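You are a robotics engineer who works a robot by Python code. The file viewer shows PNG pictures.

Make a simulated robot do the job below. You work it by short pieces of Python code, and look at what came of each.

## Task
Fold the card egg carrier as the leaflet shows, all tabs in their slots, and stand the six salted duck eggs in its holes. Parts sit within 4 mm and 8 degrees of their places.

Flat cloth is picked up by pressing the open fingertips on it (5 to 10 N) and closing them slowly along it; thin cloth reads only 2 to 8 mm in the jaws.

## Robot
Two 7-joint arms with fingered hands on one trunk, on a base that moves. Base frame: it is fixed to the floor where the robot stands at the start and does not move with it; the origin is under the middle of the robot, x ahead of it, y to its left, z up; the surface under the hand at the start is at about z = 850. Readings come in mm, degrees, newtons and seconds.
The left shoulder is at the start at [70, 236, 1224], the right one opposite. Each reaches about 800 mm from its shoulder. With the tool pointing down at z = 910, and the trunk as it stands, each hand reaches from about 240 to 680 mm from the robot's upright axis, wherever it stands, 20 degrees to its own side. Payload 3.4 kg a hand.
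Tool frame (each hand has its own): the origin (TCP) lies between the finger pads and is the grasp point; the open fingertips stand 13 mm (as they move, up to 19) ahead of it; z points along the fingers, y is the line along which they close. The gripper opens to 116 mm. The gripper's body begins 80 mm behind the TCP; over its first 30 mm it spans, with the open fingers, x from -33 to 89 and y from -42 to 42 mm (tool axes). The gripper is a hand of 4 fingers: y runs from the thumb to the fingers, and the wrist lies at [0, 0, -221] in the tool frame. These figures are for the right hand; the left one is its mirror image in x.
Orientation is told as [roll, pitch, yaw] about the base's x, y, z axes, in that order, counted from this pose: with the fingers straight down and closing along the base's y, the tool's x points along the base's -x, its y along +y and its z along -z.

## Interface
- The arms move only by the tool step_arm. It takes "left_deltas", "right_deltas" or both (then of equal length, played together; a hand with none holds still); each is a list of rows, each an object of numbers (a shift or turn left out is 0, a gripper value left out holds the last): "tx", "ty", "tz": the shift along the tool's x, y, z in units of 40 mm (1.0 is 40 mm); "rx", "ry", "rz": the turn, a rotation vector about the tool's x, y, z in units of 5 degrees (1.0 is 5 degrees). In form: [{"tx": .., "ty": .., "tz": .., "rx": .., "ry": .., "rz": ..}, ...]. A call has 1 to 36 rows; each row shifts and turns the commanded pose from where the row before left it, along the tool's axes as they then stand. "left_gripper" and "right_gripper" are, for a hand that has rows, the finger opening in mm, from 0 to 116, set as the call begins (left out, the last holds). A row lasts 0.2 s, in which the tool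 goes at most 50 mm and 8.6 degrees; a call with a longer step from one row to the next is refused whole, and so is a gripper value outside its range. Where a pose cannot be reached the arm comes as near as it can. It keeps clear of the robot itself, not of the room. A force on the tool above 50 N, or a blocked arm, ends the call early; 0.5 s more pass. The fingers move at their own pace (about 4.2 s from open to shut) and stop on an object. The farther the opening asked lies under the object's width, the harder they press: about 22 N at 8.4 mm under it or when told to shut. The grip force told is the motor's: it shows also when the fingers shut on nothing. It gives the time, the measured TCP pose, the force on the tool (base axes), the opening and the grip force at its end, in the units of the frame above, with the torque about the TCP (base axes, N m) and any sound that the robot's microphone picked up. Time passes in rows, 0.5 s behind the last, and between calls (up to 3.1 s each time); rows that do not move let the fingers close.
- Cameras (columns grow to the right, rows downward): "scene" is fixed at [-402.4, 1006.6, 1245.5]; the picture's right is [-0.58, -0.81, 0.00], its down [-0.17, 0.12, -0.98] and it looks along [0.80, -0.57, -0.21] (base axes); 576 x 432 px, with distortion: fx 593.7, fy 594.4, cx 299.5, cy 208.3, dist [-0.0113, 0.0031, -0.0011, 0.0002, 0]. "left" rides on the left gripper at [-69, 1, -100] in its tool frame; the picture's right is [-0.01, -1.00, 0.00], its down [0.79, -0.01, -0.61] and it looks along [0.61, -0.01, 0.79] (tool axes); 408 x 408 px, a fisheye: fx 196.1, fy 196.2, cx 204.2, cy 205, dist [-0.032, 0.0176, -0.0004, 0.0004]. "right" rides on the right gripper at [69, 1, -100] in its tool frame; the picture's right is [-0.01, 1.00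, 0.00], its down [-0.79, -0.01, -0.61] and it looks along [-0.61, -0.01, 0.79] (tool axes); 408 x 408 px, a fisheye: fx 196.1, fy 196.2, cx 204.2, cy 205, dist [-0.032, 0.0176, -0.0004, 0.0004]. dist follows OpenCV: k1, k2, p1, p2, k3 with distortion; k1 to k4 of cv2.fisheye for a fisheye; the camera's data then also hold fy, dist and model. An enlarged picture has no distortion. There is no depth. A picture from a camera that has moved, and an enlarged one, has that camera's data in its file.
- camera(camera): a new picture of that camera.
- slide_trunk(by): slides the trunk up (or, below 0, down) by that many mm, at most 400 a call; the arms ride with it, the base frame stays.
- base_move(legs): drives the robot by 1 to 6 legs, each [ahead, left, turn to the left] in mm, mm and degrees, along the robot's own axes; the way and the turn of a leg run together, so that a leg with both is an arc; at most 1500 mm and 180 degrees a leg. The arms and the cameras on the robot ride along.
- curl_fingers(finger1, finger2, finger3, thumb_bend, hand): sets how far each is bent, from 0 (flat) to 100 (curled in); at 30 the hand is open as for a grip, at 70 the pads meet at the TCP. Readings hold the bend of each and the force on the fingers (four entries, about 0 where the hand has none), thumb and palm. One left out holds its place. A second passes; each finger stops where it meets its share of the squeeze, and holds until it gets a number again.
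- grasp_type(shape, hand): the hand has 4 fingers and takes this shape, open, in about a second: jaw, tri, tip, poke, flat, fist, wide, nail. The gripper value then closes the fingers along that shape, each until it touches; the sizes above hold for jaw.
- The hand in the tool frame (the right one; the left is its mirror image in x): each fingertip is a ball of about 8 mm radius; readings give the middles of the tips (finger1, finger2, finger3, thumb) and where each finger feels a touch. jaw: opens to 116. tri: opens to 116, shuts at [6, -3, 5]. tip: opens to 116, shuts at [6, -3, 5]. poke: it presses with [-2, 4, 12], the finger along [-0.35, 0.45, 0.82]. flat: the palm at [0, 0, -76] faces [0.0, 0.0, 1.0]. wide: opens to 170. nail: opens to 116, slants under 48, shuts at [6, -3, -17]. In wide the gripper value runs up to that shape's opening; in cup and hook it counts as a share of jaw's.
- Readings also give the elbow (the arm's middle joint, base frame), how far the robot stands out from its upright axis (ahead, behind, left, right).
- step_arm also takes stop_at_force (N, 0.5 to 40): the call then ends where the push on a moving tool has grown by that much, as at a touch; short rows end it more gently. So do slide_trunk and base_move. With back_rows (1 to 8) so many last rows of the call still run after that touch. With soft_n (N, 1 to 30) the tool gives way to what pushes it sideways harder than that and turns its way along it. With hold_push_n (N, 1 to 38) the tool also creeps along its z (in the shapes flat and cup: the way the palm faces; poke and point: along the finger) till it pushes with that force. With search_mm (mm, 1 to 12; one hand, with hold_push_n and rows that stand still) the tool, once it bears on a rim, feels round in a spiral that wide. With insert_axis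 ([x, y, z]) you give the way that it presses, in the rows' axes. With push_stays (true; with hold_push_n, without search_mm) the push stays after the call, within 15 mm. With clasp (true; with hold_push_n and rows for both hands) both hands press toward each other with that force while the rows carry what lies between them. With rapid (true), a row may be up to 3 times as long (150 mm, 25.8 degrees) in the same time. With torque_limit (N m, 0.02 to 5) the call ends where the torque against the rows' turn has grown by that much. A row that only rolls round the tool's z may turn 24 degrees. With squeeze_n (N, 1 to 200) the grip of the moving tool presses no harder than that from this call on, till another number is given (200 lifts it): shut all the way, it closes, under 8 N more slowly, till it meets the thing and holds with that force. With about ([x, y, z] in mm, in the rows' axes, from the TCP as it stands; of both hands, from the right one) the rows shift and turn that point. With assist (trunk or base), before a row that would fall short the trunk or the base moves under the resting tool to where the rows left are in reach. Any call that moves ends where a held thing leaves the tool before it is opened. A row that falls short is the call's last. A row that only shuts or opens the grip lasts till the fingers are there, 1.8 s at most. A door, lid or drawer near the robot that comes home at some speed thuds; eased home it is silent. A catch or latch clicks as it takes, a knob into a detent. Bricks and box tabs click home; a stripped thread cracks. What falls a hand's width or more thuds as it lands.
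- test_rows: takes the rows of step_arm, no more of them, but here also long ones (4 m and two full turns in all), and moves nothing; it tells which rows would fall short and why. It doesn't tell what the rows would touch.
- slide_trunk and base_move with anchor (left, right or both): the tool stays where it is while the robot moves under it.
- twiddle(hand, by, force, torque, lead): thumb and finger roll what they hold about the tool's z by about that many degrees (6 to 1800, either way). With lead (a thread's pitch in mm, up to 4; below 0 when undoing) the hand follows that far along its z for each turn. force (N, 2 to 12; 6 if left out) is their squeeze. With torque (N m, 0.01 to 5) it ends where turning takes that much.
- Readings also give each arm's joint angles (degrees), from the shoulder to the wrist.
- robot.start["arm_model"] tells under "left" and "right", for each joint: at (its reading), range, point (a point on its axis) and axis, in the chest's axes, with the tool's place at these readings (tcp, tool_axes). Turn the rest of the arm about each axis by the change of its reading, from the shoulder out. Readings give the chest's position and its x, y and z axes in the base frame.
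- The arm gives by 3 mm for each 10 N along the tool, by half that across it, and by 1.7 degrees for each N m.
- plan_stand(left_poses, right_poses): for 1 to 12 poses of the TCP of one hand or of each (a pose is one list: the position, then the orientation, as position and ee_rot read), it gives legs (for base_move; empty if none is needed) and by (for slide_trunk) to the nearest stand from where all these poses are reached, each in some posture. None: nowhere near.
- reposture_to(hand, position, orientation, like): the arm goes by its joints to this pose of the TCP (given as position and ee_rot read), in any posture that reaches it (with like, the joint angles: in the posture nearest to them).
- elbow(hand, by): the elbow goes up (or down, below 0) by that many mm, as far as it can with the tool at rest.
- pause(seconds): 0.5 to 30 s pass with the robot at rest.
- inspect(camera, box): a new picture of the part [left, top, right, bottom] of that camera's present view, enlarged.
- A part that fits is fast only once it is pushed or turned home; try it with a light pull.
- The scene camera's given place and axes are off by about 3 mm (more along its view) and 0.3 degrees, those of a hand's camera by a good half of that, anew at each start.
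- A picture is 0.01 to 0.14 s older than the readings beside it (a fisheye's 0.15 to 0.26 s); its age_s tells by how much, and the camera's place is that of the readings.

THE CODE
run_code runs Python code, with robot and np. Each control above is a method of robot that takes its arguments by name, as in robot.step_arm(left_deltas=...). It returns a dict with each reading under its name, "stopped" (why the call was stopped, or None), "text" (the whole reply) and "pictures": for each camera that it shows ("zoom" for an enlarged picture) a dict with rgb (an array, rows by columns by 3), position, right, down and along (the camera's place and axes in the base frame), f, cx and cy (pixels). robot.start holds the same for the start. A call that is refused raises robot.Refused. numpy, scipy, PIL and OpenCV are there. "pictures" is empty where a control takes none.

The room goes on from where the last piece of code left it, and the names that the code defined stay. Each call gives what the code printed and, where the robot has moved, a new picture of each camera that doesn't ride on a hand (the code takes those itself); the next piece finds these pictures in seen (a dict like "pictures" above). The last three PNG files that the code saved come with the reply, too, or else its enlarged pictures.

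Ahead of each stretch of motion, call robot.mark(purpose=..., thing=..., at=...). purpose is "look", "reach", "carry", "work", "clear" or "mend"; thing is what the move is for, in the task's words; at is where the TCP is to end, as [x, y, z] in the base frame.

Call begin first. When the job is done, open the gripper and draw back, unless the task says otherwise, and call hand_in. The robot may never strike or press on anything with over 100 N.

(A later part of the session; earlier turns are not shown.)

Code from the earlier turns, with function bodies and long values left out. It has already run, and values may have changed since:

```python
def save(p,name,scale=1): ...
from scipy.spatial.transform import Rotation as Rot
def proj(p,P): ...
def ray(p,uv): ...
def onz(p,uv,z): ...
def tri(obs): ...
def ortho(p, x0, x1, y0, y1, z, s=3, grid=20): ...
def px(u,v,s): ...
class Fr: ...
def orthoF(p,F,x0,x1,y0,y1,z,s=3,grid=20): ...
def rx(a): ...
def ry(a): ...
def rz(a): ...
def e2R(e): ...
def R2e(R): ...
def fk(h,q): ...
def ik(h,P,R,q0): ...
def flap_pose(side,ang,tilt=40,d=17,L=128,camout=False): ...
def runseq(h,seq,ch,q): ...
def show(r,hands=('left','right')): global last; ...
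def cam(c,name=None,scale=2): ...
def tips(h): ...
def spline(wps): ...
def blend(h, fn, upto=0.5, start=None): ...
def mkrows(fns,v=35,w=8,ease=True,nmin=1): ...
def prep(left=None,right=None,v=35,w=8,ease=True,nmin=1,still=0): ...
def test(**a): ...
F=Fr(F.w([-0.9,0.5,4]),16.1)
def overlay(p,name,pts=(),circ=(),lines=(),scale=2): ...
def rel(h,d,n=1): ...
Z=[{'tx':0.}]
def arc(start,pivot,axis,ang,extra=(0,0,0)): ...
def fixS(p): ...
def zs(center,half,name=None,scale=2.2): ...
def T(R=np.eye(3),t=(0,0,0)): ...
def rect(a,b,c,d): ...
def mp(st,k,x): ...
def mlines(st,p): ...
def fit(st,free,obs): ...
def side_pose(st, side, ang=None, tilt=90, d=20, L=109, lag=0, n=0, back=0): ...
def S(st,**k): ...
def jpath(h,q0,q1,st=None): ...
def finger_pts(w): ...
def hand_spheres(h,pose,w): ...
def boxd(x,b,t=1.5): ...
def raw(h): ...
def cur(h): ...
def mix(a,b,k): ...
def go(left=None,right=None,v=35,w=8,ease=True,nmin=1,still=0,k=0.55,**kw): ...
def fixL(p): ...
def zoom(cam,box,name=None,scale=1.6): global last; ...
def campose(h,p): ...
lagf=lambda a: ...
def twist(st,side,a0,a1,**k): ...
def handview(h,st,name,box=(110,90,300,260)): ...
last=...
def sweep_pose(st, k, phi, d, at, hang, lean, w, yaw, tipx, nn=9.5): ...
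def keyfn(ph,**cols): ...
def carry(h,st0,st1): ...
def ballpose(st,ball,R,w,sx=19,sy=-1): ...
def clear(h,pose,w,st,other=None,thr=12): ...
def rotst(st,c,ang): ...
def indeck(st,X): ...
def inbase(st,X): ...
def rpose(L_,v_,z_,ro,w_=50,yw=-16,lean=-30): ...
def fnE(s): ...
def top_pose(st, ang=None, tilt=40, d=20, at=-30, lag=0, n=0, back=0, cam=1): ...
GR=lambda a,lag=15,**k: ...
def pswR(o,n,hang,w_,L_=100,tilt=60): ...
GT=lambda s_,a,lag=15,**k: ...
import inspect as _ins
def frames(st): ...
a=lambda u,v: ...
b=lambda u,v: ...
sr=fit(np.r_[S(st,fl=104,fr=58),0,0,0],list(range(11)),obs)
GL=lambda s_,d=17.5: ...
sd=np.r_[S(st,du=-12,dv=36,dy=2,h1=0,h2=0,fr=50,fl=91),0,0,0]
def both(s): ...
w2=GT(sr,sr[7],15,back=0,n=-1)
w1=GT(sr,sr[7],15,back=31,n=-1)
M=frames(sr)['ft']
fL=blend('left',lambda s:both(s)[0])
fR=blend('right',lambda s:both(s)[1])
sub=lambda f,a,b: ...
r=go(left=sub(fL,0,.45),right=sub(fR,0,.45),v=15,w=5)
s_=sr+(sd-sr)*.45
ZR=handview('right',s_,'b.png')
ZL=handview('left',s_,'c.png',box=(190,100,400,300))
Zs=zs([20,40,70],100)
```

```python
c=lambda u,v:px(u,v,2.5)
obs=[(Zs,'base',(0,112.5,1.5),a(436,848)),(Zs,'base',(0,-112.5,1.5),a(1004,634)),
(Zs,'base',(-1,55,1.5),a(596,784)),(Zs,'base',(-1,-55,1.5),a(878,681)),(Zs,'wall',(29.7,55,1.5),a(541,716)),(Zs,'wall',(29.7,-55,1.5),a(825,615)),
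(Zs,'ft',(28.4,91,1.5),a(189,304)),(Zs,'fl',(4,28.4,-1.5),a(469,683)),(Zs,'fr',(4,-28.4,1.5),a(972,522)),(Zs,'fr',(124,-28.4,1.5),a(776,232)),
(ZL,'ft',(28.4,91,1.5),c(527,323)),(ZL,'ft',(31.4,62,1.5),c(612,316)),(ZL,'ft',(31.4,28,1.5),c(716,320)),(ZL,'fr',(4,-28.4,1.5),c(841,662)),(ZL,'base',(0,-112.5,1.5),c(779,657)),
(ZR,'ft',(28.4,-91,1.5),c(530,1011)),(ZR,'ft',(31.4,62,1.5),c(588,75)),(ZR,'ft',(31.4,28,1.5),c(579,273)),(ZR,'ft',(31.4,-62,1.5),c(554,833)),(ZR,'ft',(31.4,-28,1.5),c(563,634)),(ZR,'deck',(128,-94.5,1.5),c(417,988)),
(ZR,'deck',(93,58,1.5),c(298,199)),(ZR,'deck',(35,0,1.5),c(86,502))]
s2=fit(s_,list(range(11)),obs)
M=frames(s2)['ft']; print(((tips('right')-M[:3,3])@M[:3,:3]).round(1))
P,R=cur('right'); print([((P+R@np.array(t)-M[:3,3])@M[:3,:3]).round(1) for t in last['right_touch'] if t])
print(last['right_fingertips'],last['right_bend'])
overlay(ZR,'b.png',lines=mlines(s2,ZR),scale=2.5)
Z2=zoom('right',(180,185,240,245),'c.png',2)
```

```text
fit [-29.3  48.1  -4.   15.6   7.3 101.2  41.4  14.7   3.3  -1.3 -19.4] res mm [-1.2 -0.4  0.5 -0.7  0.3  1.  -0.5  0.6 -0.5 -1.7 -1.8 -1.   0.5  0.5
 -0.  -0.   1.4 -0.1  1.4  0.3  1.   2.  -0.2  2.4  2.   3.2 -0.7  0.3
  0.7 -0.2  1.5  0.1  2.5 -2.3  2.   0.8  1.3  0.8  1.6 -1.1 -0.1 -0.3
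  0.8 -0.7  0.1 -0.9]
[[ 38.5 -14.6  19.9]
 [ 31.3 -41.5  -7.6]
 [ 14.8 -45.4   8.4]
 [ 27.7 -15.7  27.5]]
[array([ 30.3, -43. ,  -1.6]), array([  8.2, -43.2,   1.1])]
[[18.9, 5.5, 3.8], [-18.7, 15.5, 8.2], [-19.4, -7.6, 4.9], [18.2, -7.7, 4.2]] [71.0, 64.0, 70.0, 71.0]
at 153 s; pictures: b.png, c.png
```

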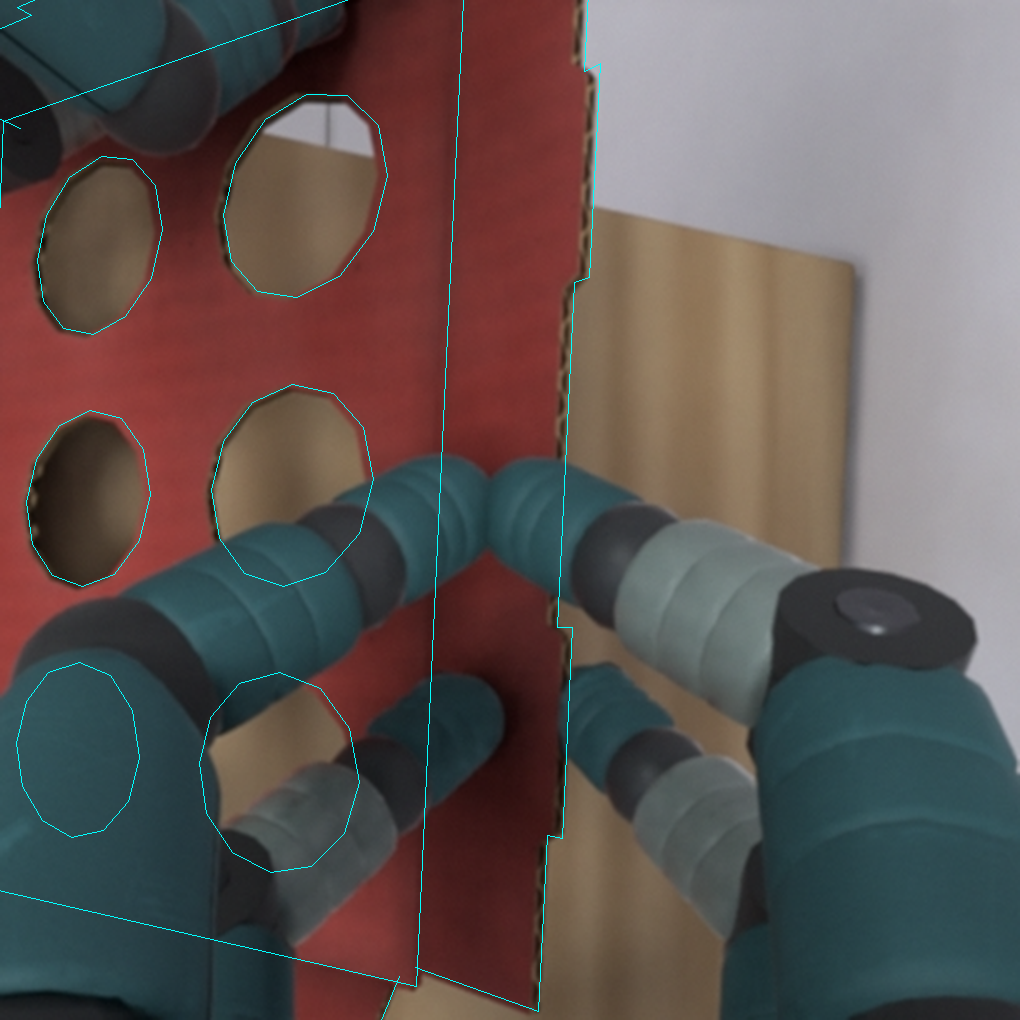

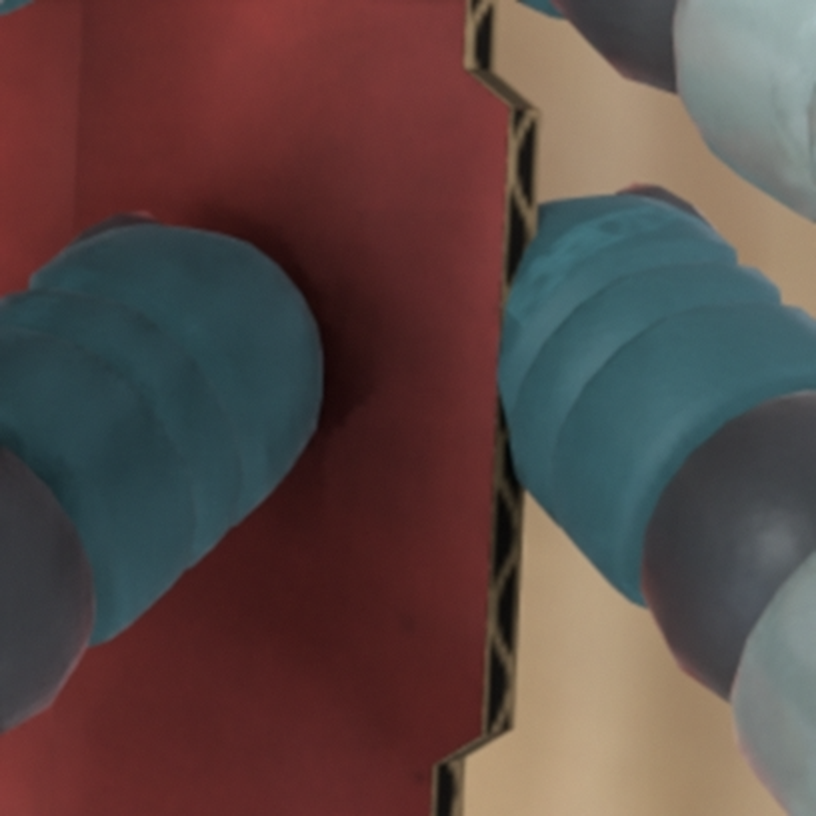

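```python
r=show(robot.curl_fingers(hand='right',finger2=80,finger3=78))
print(r.get('right_touch'),r['right_fingertips'],r['right_bend'])
ZR=handview('right',s2,'b.png')
ZL=handview('left',s2,'c.png',box=(190,100,400,300))
print(last.get('right_touch'),last['right_fingertips'],last['right_bend'],last['right_finger forces'])
```

```text
t 154.8 stopped None {}
  left card pos [ 50.7 135.7  90.8] rot [  9.6 -41.6  -0.4] F [-1.04 -0.01 -0.1 ] M [-0.    0.1   0.01] w 1.4 g 20.5 q [ 116.   38. -126.  121. -127.   69.    6.] ff [17.2, 21.2, 20.3, 0.1, 18.0, 0.0]
  right card pos [ 89.3   8.9 140.2] rot [ 22.2  32.2 -78.2] F [0.47 0.18 0.  ] M [ 0.01 -0.    0.02] w 0.0 g 0.0 q [ 107.   23. -110.   84.  -66.   40. -132.] ff [0.0, 0.0, 0.0, 0.1, 0.0, 0.0]
None [[18.9, 5.5, 3.8], [-19.3, 23.2, 5.1], [-18.8, -6.5, 2.1], [18.2, -7.7, 4.2]] [71.0, 60.0, 71.0, 71.0]
campose [ 90.4   9.4 139.6]
campose [ 51.5 136.3  92.2]
None [[18.9, 5.5, 3.8], [-19.3, 23.2, 5.1], [-18.8, -6.5, 2.1], [18.2, -7.7, 4.2]] [71.0, 60.0, 71.0, 71.0] [0.0, 0.0, 0.0, 0.1, 0.0, 0.0]
at 155 s; pictures: scene, b.png, c.png
```

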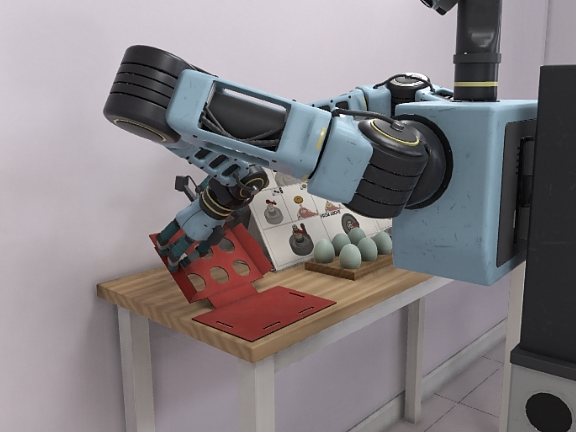

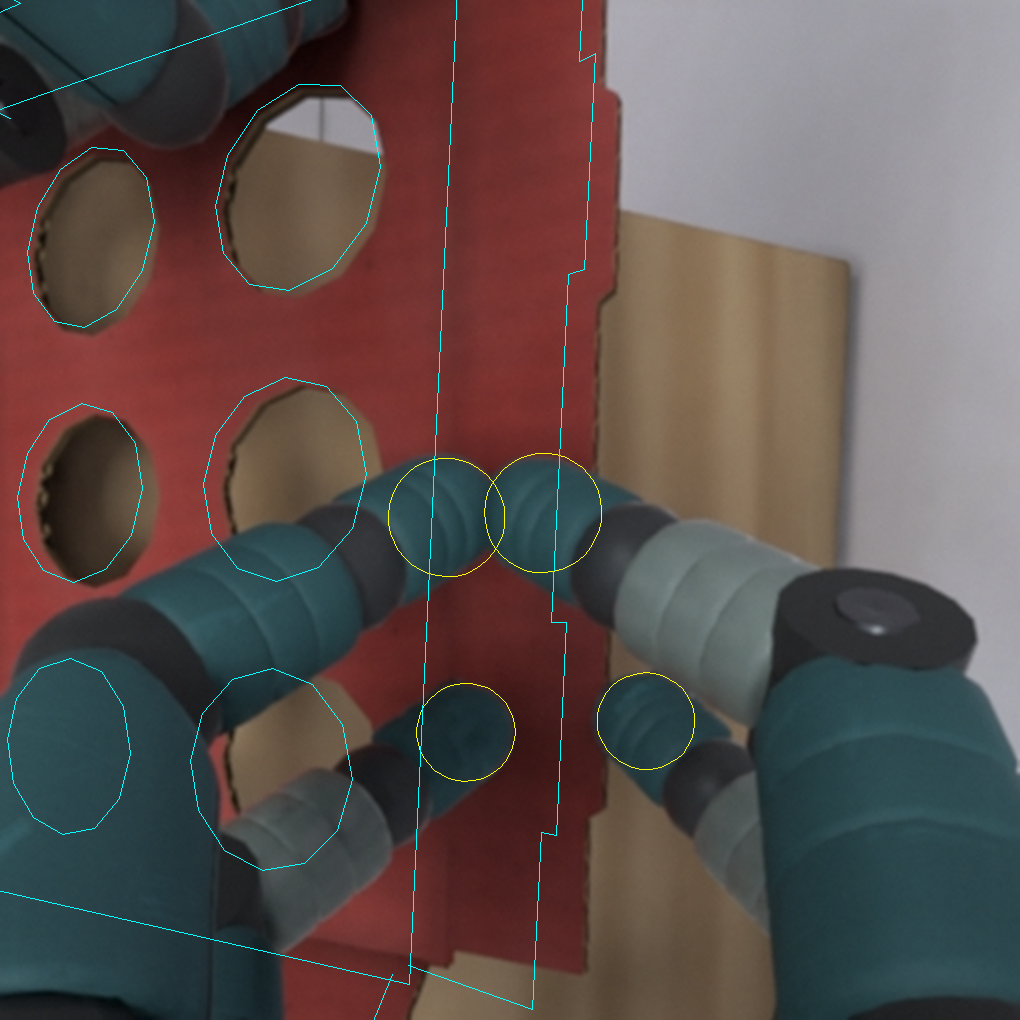

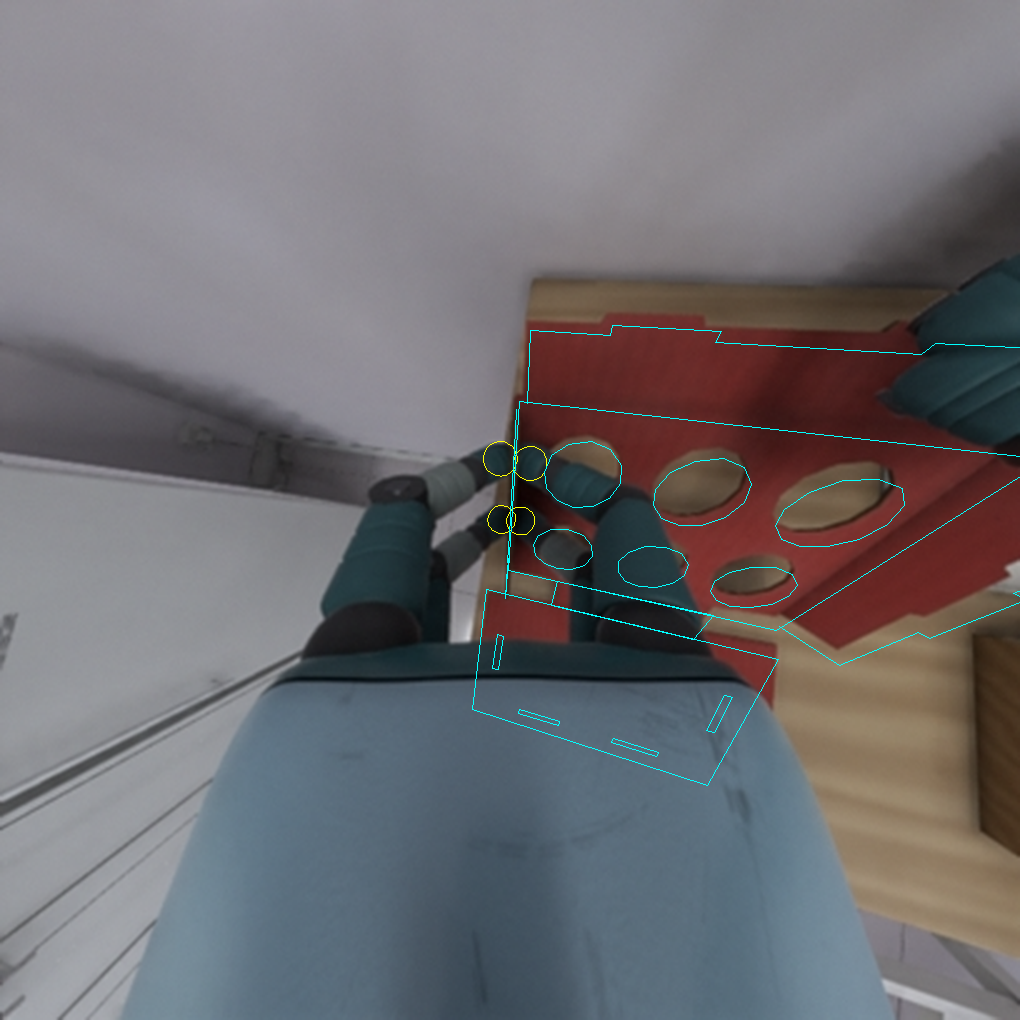

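```python
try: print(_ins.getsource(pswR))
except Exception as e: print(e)
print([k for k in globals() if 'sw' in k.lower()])
Zs=zs([20,40,70],100,'a.png')
obs=[(ZL,'ft',(28.4,91,1.5),c(528,321)),(ZL,'ft',(31.4,62,1.5),c(607,314)),(ZL,'ft',(31.4,28,1.5),c(703,316)),(ZL,'ft',(31.4,-28,1.5),c(898,321)),(ZL,'fr',(4,-28.4,1.5),c(837,648)),(ZL,'base',(0,-112.5,1.5),c(776,645)),
(ZR,'ft',(28.4,-91,1.5),c(584,974)),(ZR,'ft',(31.4,62,1.5),c(618,94)),(ZR,'ft',(31.4,28,1.5),c(612,288)),(ZR,'ft',(31.4,-62,1.5),c(603,808)),(ZR,'deck',(128,-94.5,1.5),c(452,965)),
(ZR,'deck',(93,58,1.5),c(305,197)),(ZR,'deck',(35,0,1.5),c(100,499)),(ZR,'deck',(35,58,1.5),c(97,247))]
s2[3]=s2[3]-s2[10]; s2[10]=0
s3=fit(s2,[0,1,2,3,6,7,8,9],obs)
overlay(Zs,'a.png',lines=mlines(s3,Zs),scale=2.2)
M=frames(s3)['ft']; print(((tips('right')-M[:3,3])@M[:3,:3]).round(1))
for fl_ in (91,94,97,100):
    Pn,Rn=side_pose(S(s3,fl=fl_),1,lag=4,L=105.5,d=17.5); P,R=cur('left')
    print(fl_,(P-Pn).round(1),Rot.from_matrix(Rn.T@R).as_rotvec(degrees=True).round(1))
```

```text
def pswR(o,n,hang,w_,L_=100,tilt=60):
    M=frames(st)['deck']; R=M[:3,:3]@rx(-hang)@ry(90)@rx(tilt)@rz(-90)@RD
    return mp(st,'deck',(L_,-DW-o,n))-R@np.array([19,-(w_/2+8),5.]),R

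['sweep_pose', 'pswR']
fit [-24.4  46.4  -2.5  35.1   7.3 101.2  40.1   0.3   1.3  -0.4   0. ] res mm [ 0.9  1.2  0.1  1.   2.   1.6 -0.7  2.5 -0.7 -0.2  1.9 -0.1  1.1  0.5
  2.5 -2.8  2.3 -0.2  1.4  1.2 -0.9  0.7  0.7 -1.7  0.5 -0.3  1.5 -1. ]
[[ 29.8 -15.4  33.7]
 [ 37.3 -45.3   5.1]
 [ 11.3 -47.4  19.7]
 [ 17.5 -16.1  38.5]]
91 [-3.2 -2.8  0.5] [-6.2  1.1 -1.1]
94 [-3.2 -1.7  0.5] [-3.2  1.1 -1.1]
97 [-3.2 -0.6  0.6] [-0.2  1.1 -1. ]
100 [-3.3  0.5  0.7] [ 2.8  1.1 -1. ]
at 155 s; pictures: a.png
```

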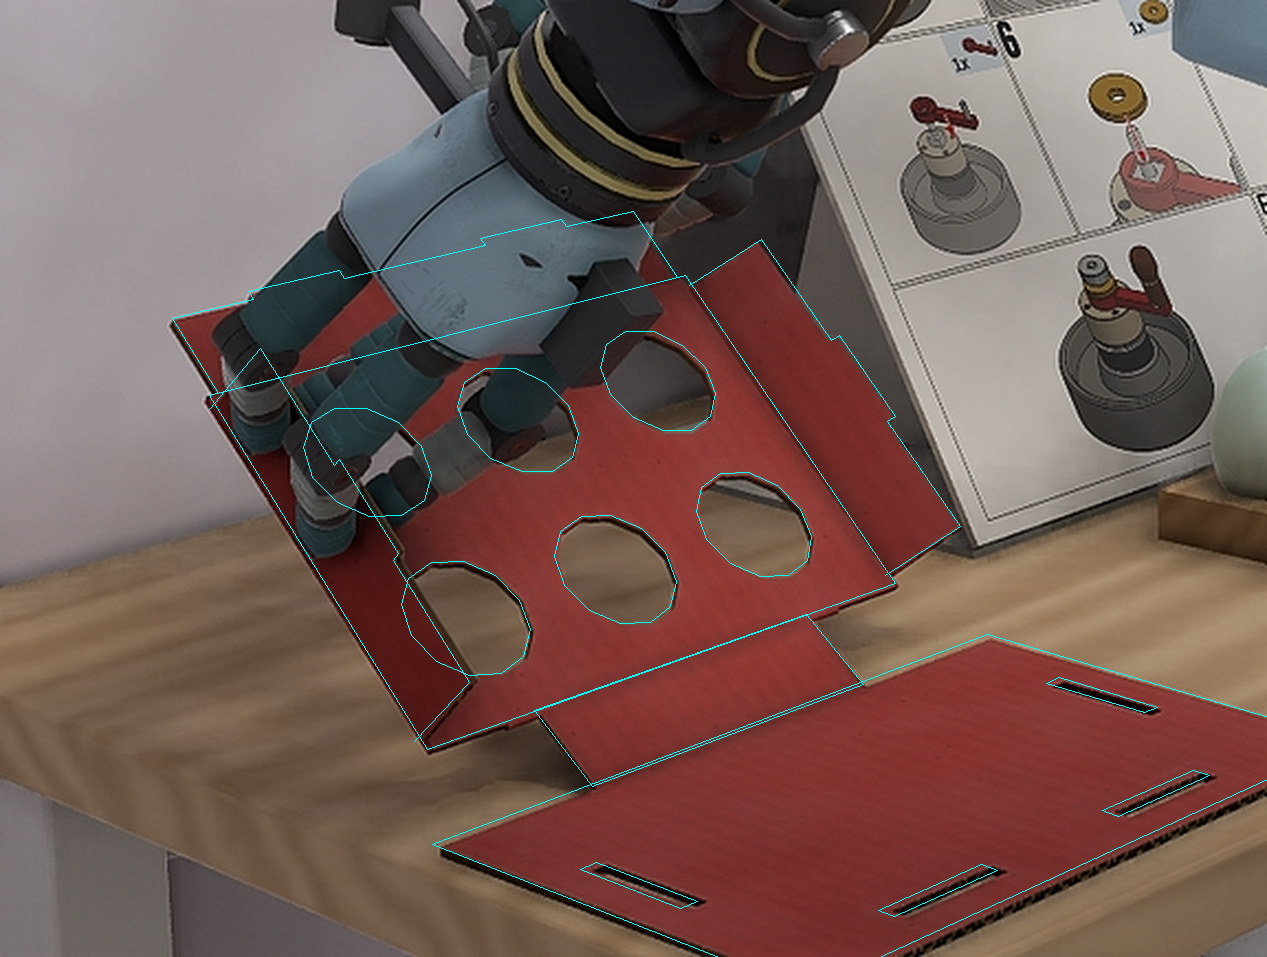

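```python
def toP(s_,k,pose):
    M=frames(s_)[k]; return (pose[0]-M[:3,3])@M[:3,:3], M[:3,:3].T@pose[1]
def frP(s_,k,pose):
    M=frames(s_)[k]; return M[:3,:3]@pose[0]+M[:3,3], M[:3,:3]@pose[1]
s3[5]=97
s4=S(s3,h1=57,h2=10,du=-27,dv=44,dy=0)
GT2=lambda s_,a_,lag,**k:top_pose(s_,a_,**{**dict(tilt=4,d=17.5,at=-76,lag=lag),**k})
Lrel=toP(s3,'deck',cur('left'))
relf=spline([toP(s3,'ft',cur('right')),toP(s3,'ft',GT2(s3,s3[7],42,tilt=22,at=-58,d=34,n=8)),toP(s3,'ft',GT2(s3,s3[7],22,tilt=10,at=-70,d=34,n=1)),toP(s3,'ft',GT2(s3,s3[7],12))])
sk=lambda s:s3+(s4-s3)*(1-(1-min(1,s/.9))**1.6)
fL=lambda s:frP(sk(s),'deck',Lrel); fR=lambda s:frP(sk(s),'ft',relf(s))
for s in np.linspace(0,1,13):
    print(round(s,2),fR(s)[0].round(1),R2e(fR(s)[1]).round(),clear('right',fR(s),27.5,sk(s),hand_spheres('left',fL(s),.5),thr=15))
test(left=fL,right=fR,v=25,w=6)
```

```text
0.0 [ 89.6   9.4 139.6] [ 22.  32. -78.] {'deck': ('f30', 14.2), 'ft': ('f20', -1.6)}
0.08 [ 86.9   8.3 148.8] [ 20.  30. -80.] {'deck': ('f30', 14.3), 'ft': ('f20', 1.2)}
0.17 [ 83.7   7.1 157.4] [ 18.  28. -82.] {'ft': ('f20', 4.9)}
0.25 [ 79.8   5.8 164.9] [ 16.  26. -84.] {'ft': ('f20', 7.8)}
0.33 [ 75.3   4.3 170.8] [ 13.  23. -85.] {'ft': ('f20', 9.6)}
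0.42 [ 70.1   2.6 174.6] [ 11.  21. -87.] {'ft': ('f20', 10.0)}
0.5 [ 65.3   0.7 177. ] [  8.  19. -88.] {'ft': ('f20', 10.0)}
0.58 [ 61.3  -1.5 178.6] [  5.  16. -89.] {'ft': ('f20', 10.7)}
0.67 [ 58.1  -3.7 179.7] [  2.  13. -90.] {'ft': ('f20', 11.6)}
0.75 [ 55.4  -6.  180.4] [ -1.  11. -90.] {'ft': ('f30', 11.4)}
0.83 [ 52.8  -8.1 179.4] [ -4.   8. -91.] {'ft': ('f30', 11.3)}
0.92 [ 49.9 -10.1 173.1] [ -7.   6. -91.] {'ft': ('f10', 10.8)}
1.0 [ 46.9 -12.2 164.3] [-11.   4. -91.] {'deck': ('f30', 15.0), 'ft': ('f10', 11.4)}
[9, 9] every row is in reach
left fingertips at the last pose, as now bent (base frame): [[534.0, 589.0, 980.0], [521.0, 584.0, 944.0], [526.0, 573.0, 944.0], [539.0, 576.0, 979.0]]
right fingertips at the last pose, as now bent (base frame): [[612.0, 471.0, 1012.0], [639.0, 440.0, 1006.0], [612.0, 432.0, 1014.0], [599.0, 468.0, 1015.0]]
at 155 s; pictures: scene
```

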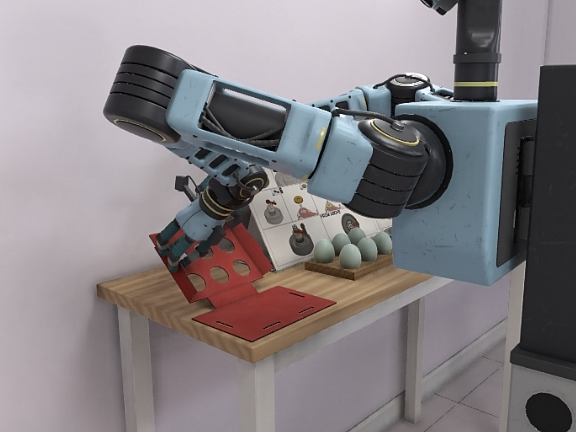

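```python
robot.mark(purpose='mend',thing='front flap of the egg carrier',at=F.w(fR(1)[0]).tolist())
r=go(left=fL,right=fR,v=25,w=6,nmin=11,right_gripper=27.5)
ZR=handview('right',s4,'b.png')
ZL=handview('left',s4,'c.png',box=(190,100,400,300))
Zs=zs([-20,40,80],100); overlay(Zs,'a.png',lines=mlines(s4,Zs),scale=2.2)
M=frames(s4)['ft']; print(((tips('right')-M[:3,3])@M[:3,:3]).round(1))
```

```text
t 157.5 stopped None {}
  left card pos [  0.1 136.6 112.5] rot [  6.8 -66.2   4.6] F [ 0.42 -0.33  2.7 ] M [ 0.02  0.07 -0.02] w 1.4 g 20.3 q [ 112.   37. -133.  139. -160.   93.   34.] ff [16.7, 21.3, 20.3, 0.0, 17.9, 0.1]
  right card pos [ 46.8 -11.8 162. ] rot [-10.7   3.3 -90.9] F [1.25 0.37 0.  ] M [ 0.02 -0.01 -0.02] w 26.9 g 0.1 q [ 108.   -5. -111.   42.  -52.   94. -135.] ff [0.1, 0.0, 0.0, 0.1, 0.0, 0.1]
    left aim [  0.2 135.7 111.3] off [-0.1  0.9  1.2]
    right aim [ 46.9 -12.2 164.3] off [-0.2  0.4 -2.3]
    left_touch [[-18.6, -0.1, 4.2], [18.9, -0.3, 3.9], [18.4, -3.8, 5.3], [-18.8, -3.0, 3.7]]
campose [ 47.1 -10.5 162. ]
campose [ -1.2 138.4 112.4]
[[ 23.  -37.9 -21.4]
 [ 19.8 -76.2 -21.3]
 [ 11.  -76.2  21. ]
 [ 13.3 -37.2  21.8]]
at 157 s; pictures: scene, b.png, c.png, a.png
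```

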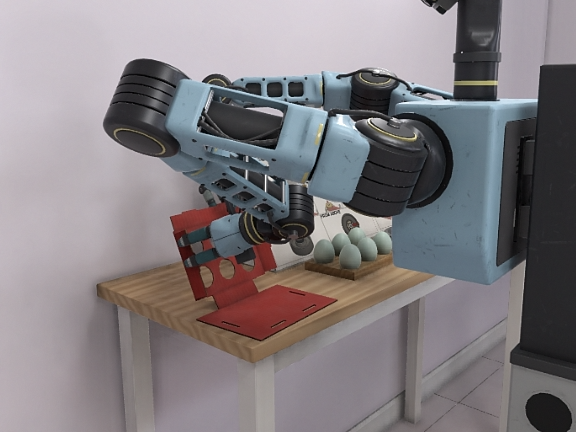

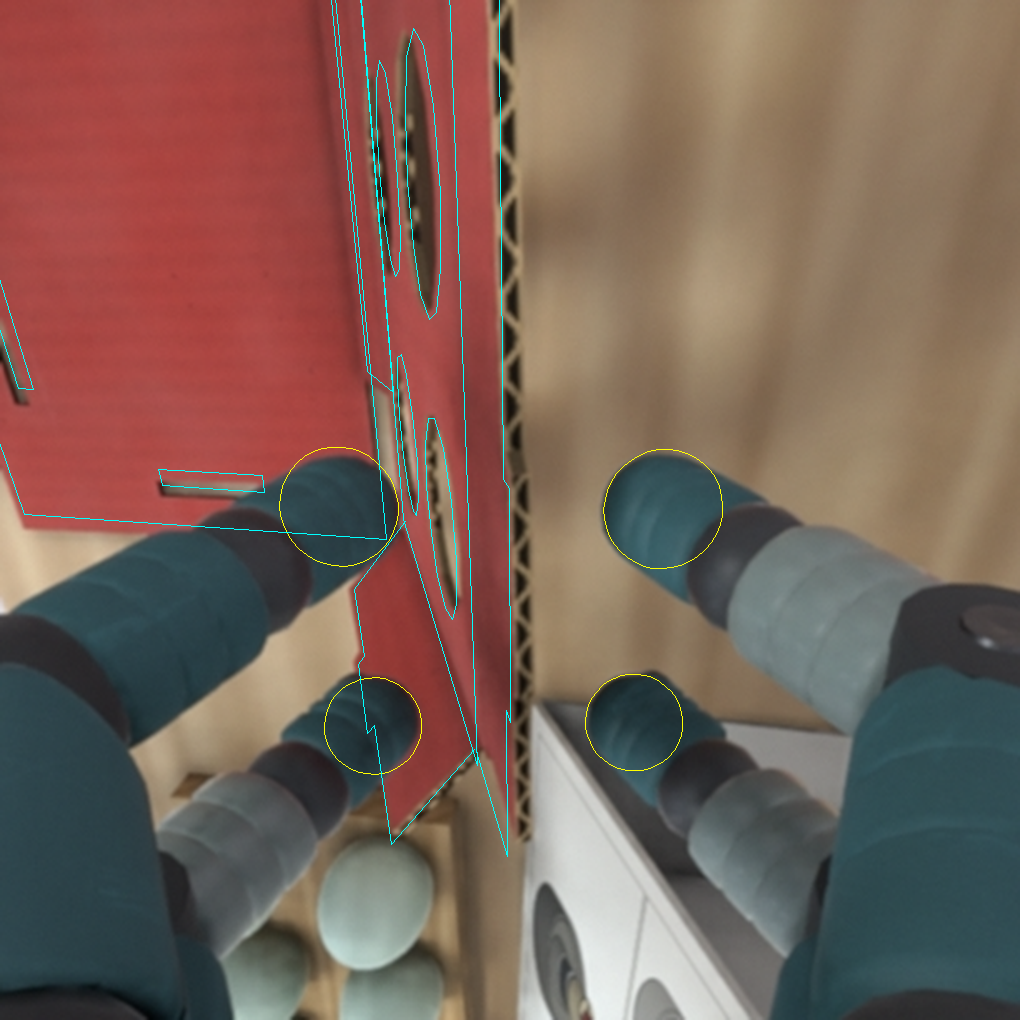

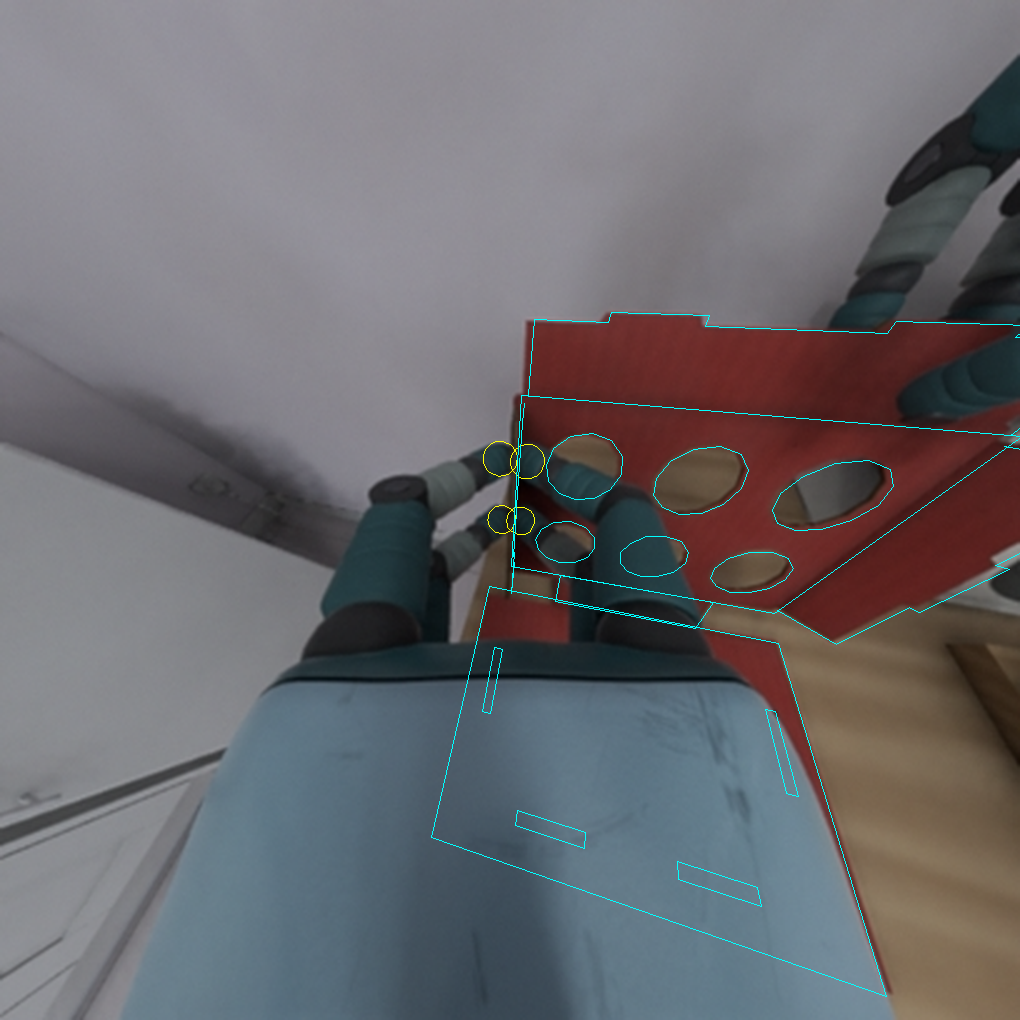

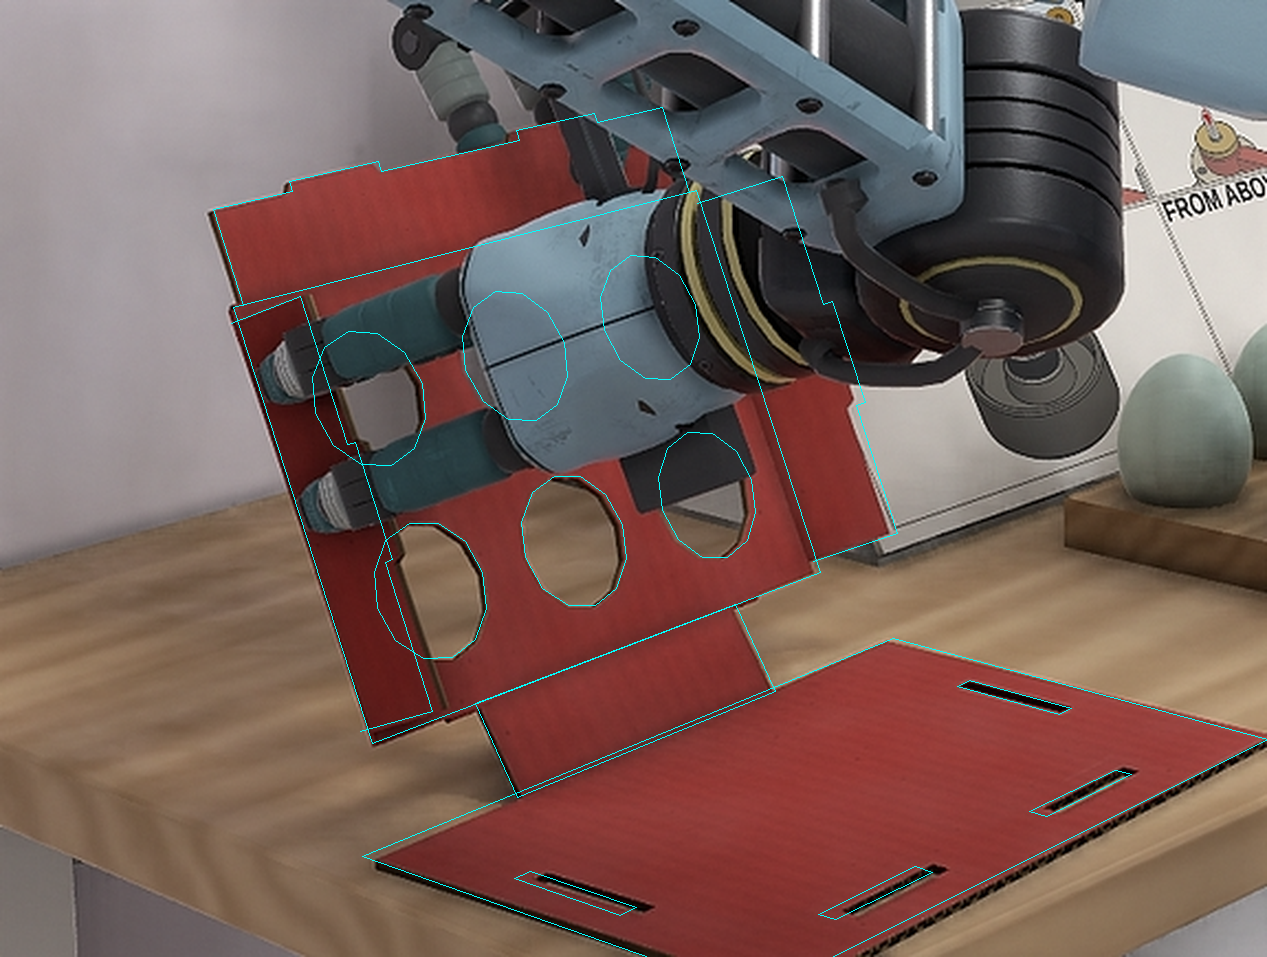

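```python
r=show(robot.step_arm(right_deltas=Z*7,right_gripper=0,squeeze_n=24))
print(r.get('right_touch'), r['right_fingertips'])
ZR=handview('right',s4,'b.png')
M=frames(s4)['ft']; print(((tips('right')-M[:3,3])@M[:3,:3]).round(1)); print(last['right_grip_force'],last['right_finger forces'])
```

```text
t 160.9 stopped None {}
  left card pos [  0.1 136.4 112.6] rot [  6.7 -66.2   4.7] F [ 0.43 -2.1   2.7 ] M [ 0.    0.08 -0.05] w 1.5 g 19.9 q [ 112.   36. -133.  139. -160.   93.   34.] ff [16.3, 21.5, 21.9, 0.0, 18.3, 0.1]
  right card pos [ 46.8 -11.8 161.2] rot [-10.7   3.4 -90.7] F [-1.08  3.12  0.3 ] M [0.01 0.06 0.05] w 0.0 g 21.8 q [ 108.   -5. -111.   42.  -52.   94. -136.] ff [20.2, 20.5, 19.7, 0.0, 21.4, 0.1]
[[18.5, 2.7, 3.5], [-18.8, 1.4, 4.2], [-19.1, -0.6, 5.0], [19.1, -1.8, 4.4]] [[19.4, 5.4, 5.2], [-19.5, 6.3, 5.0], [-19.0, -5.0, 4.3], [18.6, -6.2, 4.1]]
campose [ 47.5 -10.8 161.8]
[[ 18.8 -37.4  -5.4]
 [ 16.6 -76.2  -6.7]
 [ 15.  -75.8   4.5]
 [ 17.4 -38.2   6.1]]
21.8 [20.2, 20.5, 19.7, 0.0, 21.4, 0.1]
at 161 s; pictures: scene, b.png
```

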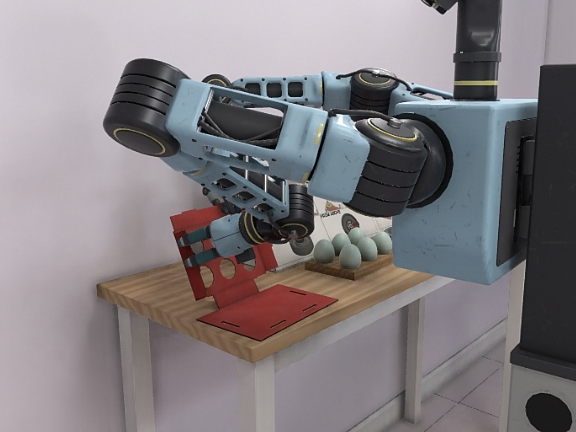

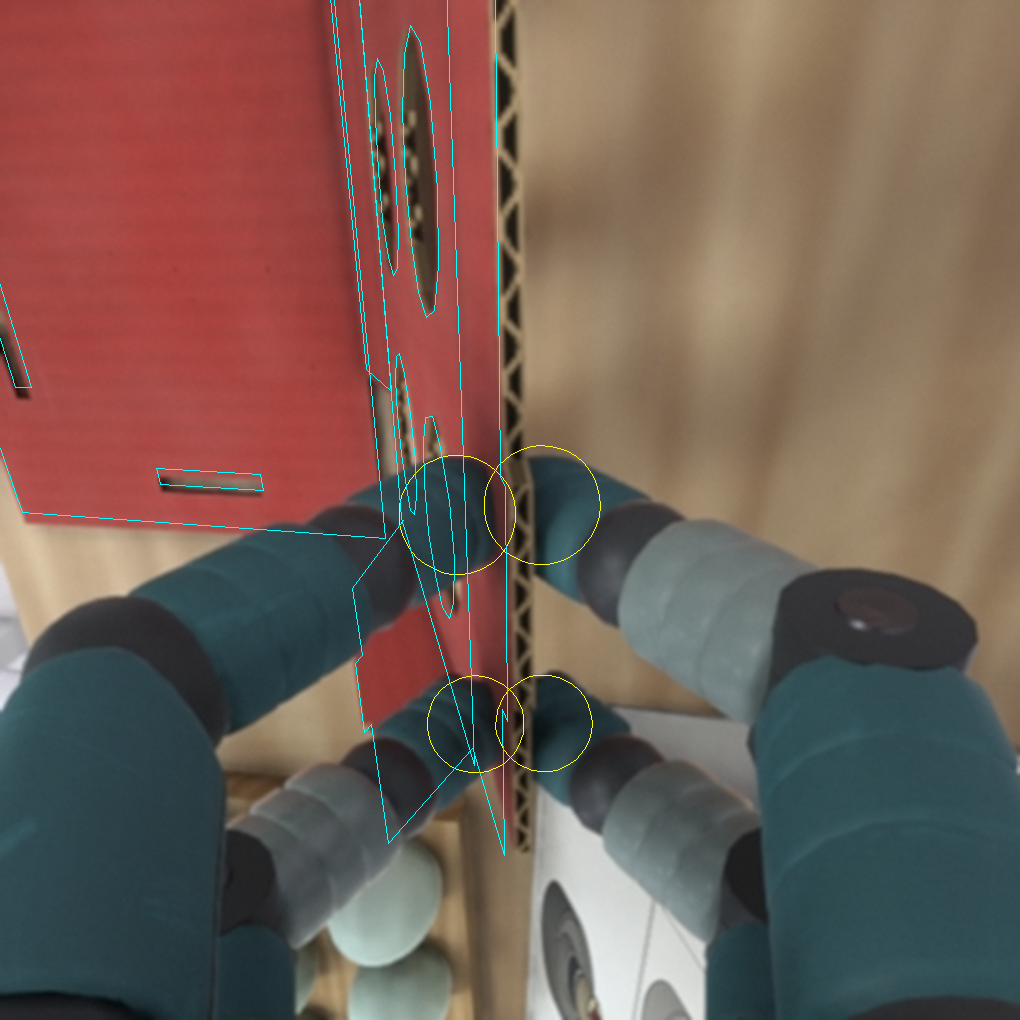

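```python
sd=np.array([-14,36,1,1.5,0,89,40,98,0,0,0.])
Lrel=toP(s4,'fl',cur('left')); Rrel0=toP(s4,'ft',cur('right'))
piv=((tips('right')-frames(s4)['ft'][:3,3])@frames(s4)['ft'][:3,:3]).mean(0); print(piv)
def Rrel(dl): 
    Q=ry(-dl); return piv+Q@(Rrel0[0]-piv)+np.array([0,.6,0])*min(1,dl/6),Q@Rrel0[1]
sk=lambda s:S(s4+(sd-s4)*s,ft=np.interp(s,[0,.25,1],[s4[7],15,98]))
fL=lambda s:frP(sk(s),'fl',Lrel); fR=lambda s:frP(sk(s),'ft',Rrel(12*min(1,s/.25)))
for s in np.linspace(0,1,7):
    print(round(s,2),fL(s)[0].round(1),fR(s)[0].round(1),R2e(fR(s)[1]).round(),clear('right',fR(s),0,sk(s),hand_spheres('left',fL(s),.5),thr=25))
r=test(left=fL,right=fR,v=15,w=5)
assert 'every row is in reach' in r['text']
robot.mark(purpose='work',thing='front flap of the egg carrier',at=F.w(fR(1)[0]).tolist())
r=go(left=sub(fL,0,.55),right=sub(fR,0,.55),v=15,w=5)
s_=sk(.55); print(s_)
ZR=handview('right',s_,'b.png')
ZL=handview('left',s_,'c.png',box=(190,100,400,300))
Zs=zs([20,40,70],100); overlay(Zs,'a.png',lines=mlines(s_,Zs),scale=2.2); print(last['right_fingertips'])
```

```text
[ 16.97 -56.91  -0.39]
0.0 [  0.1 136.2 111.9] [ 46.8 -11.9 163. ] [-11.   3. -91.] {'deck': ('f30', 6.8), 'fr': ('f30', 17.8), 'ft': ('f30', -2.3)}
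0.17 [ 22.2 135.4 105.3] [ 74.1 -12.7 148.1] [ -4.   4. -90.] {'deck': ('f30', 5.4), 'fr': ('f30', 17.1), 'ft': ('f30', -2.8)}
0.33 [ 42.8 134.7  95. ] [ 97.1 -13.9 129.3] [  3.   4. -90.] {'deck': ('f30', 4.6), 'fr': ('f30', 16.3), 'ft': ('f30', -3.1)}
0.5 [ 61.3 134.1  81.4] [114.9 -14.9 106.9] [ 11.   4. -89.] {'deck': ('f30', 4.3), 'fr': ('f30', 15.5), 'ft': ('f30', -3.1)}
0.67 [ 77.  133.6  65. ] [128.2 -15.9  81.2] [ 19.   4. -88.] {'deck': ('f30', 4.2), 'fr': ('f30', 14.7), 'ft': ('f30', -3.1)}
0.83 [ 89.6 133.2  46.3] [136.5 -16.9  52.9] [ 26.   3. -88.] {'deck': ('f30', 3.6), 'fr': ('f30', 14.0), 'ft': ('f30', -3.1), 'hand': ('cam', 15.2)}
1.0 [ 98.5 132.8  25.9] [139.5 -17.8  23.2] [ 34.   3. -87.] {'deck': ('f30', 1.7), 'fr': ('f30', 13.0), 'ft': ('f30', -3.1), 'table': ('f30', 8.6), 'hand': ('cam', 16.2)}
[15, 15] every row is in reach
left fingertips at the last pose, as now bent (base frame): [[638.0, 615.0, 874.0], [602.0, 603.0, 873.0], [606.0, 592.0, 873.0], [642.0, 603.0, 875.0]]
right fingertips at the last pose, as now bent (base frame): [[705.0, 493.0, 876.0], [718.0, 458.0, 875.0], [708.0, 454.0, 868.0], [695.0, 490.0, 871.0]]
t 163.3 stopped None {}
  left card pos [ 66.1 134.1  76.1] rot [  5.5 -30.    2.5] F [ 0.06 -2.31  2.5 ] M [-0.02 -0.11 -0.04] w 1.6 g 20.3 q [ 114.   37. -124.  109. -110.   64.   -8.] ff [18.0, 21.3, 21.7, 0.1, 19.3, 0.0]
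  right card pos [119.7 -15.8  99.2] rot [ 13.    3.7 -88.5] F [-0.13  1.7  -0.7 ] M [ 0.02  0.25 -0.15] w 0.0 g 21.9 q [ 108.   -1. -120.   56.  -65.   66. -130.] ff [23.7, 22.0, 24.9, 0.1, 20.3, 0.1]
    left aim [ 66.3 133.9  76.8] off [-0.2  0.2 -0.7]
    right aim [119.4 -15.2  99.5] off [ 0.3 -0.6 -0.3]
    left_touch [[-19.8, -0.5, 2.8], [18.5, 0.3, 4.0], [18.8, -3.0, 4.8], [-19.2, -2.8, 3.9]]
    right_touch [[18.6, 5.0, 2.4], [-17.7, 3.3, 2.3], [-19.0, -2.4, 6.0], [18.8, -1.7, 5.3]]
[-19.85  39.6    0.55  26.47   4.5   92.6   40.05  48.2    0.59  -0.18
   0.  ]
campose [120.2 -14.2  98.6]
campose [ 67.5 135.   77.9]
[[18.7, 8.1, 5.9], [-18.8, 7.9, 5.3], [-18.9, -5.9, 3.3], [19.2, -5.2, 2.9]]
at 163 s; pictures: scene, b.png, c.png, a.png
```

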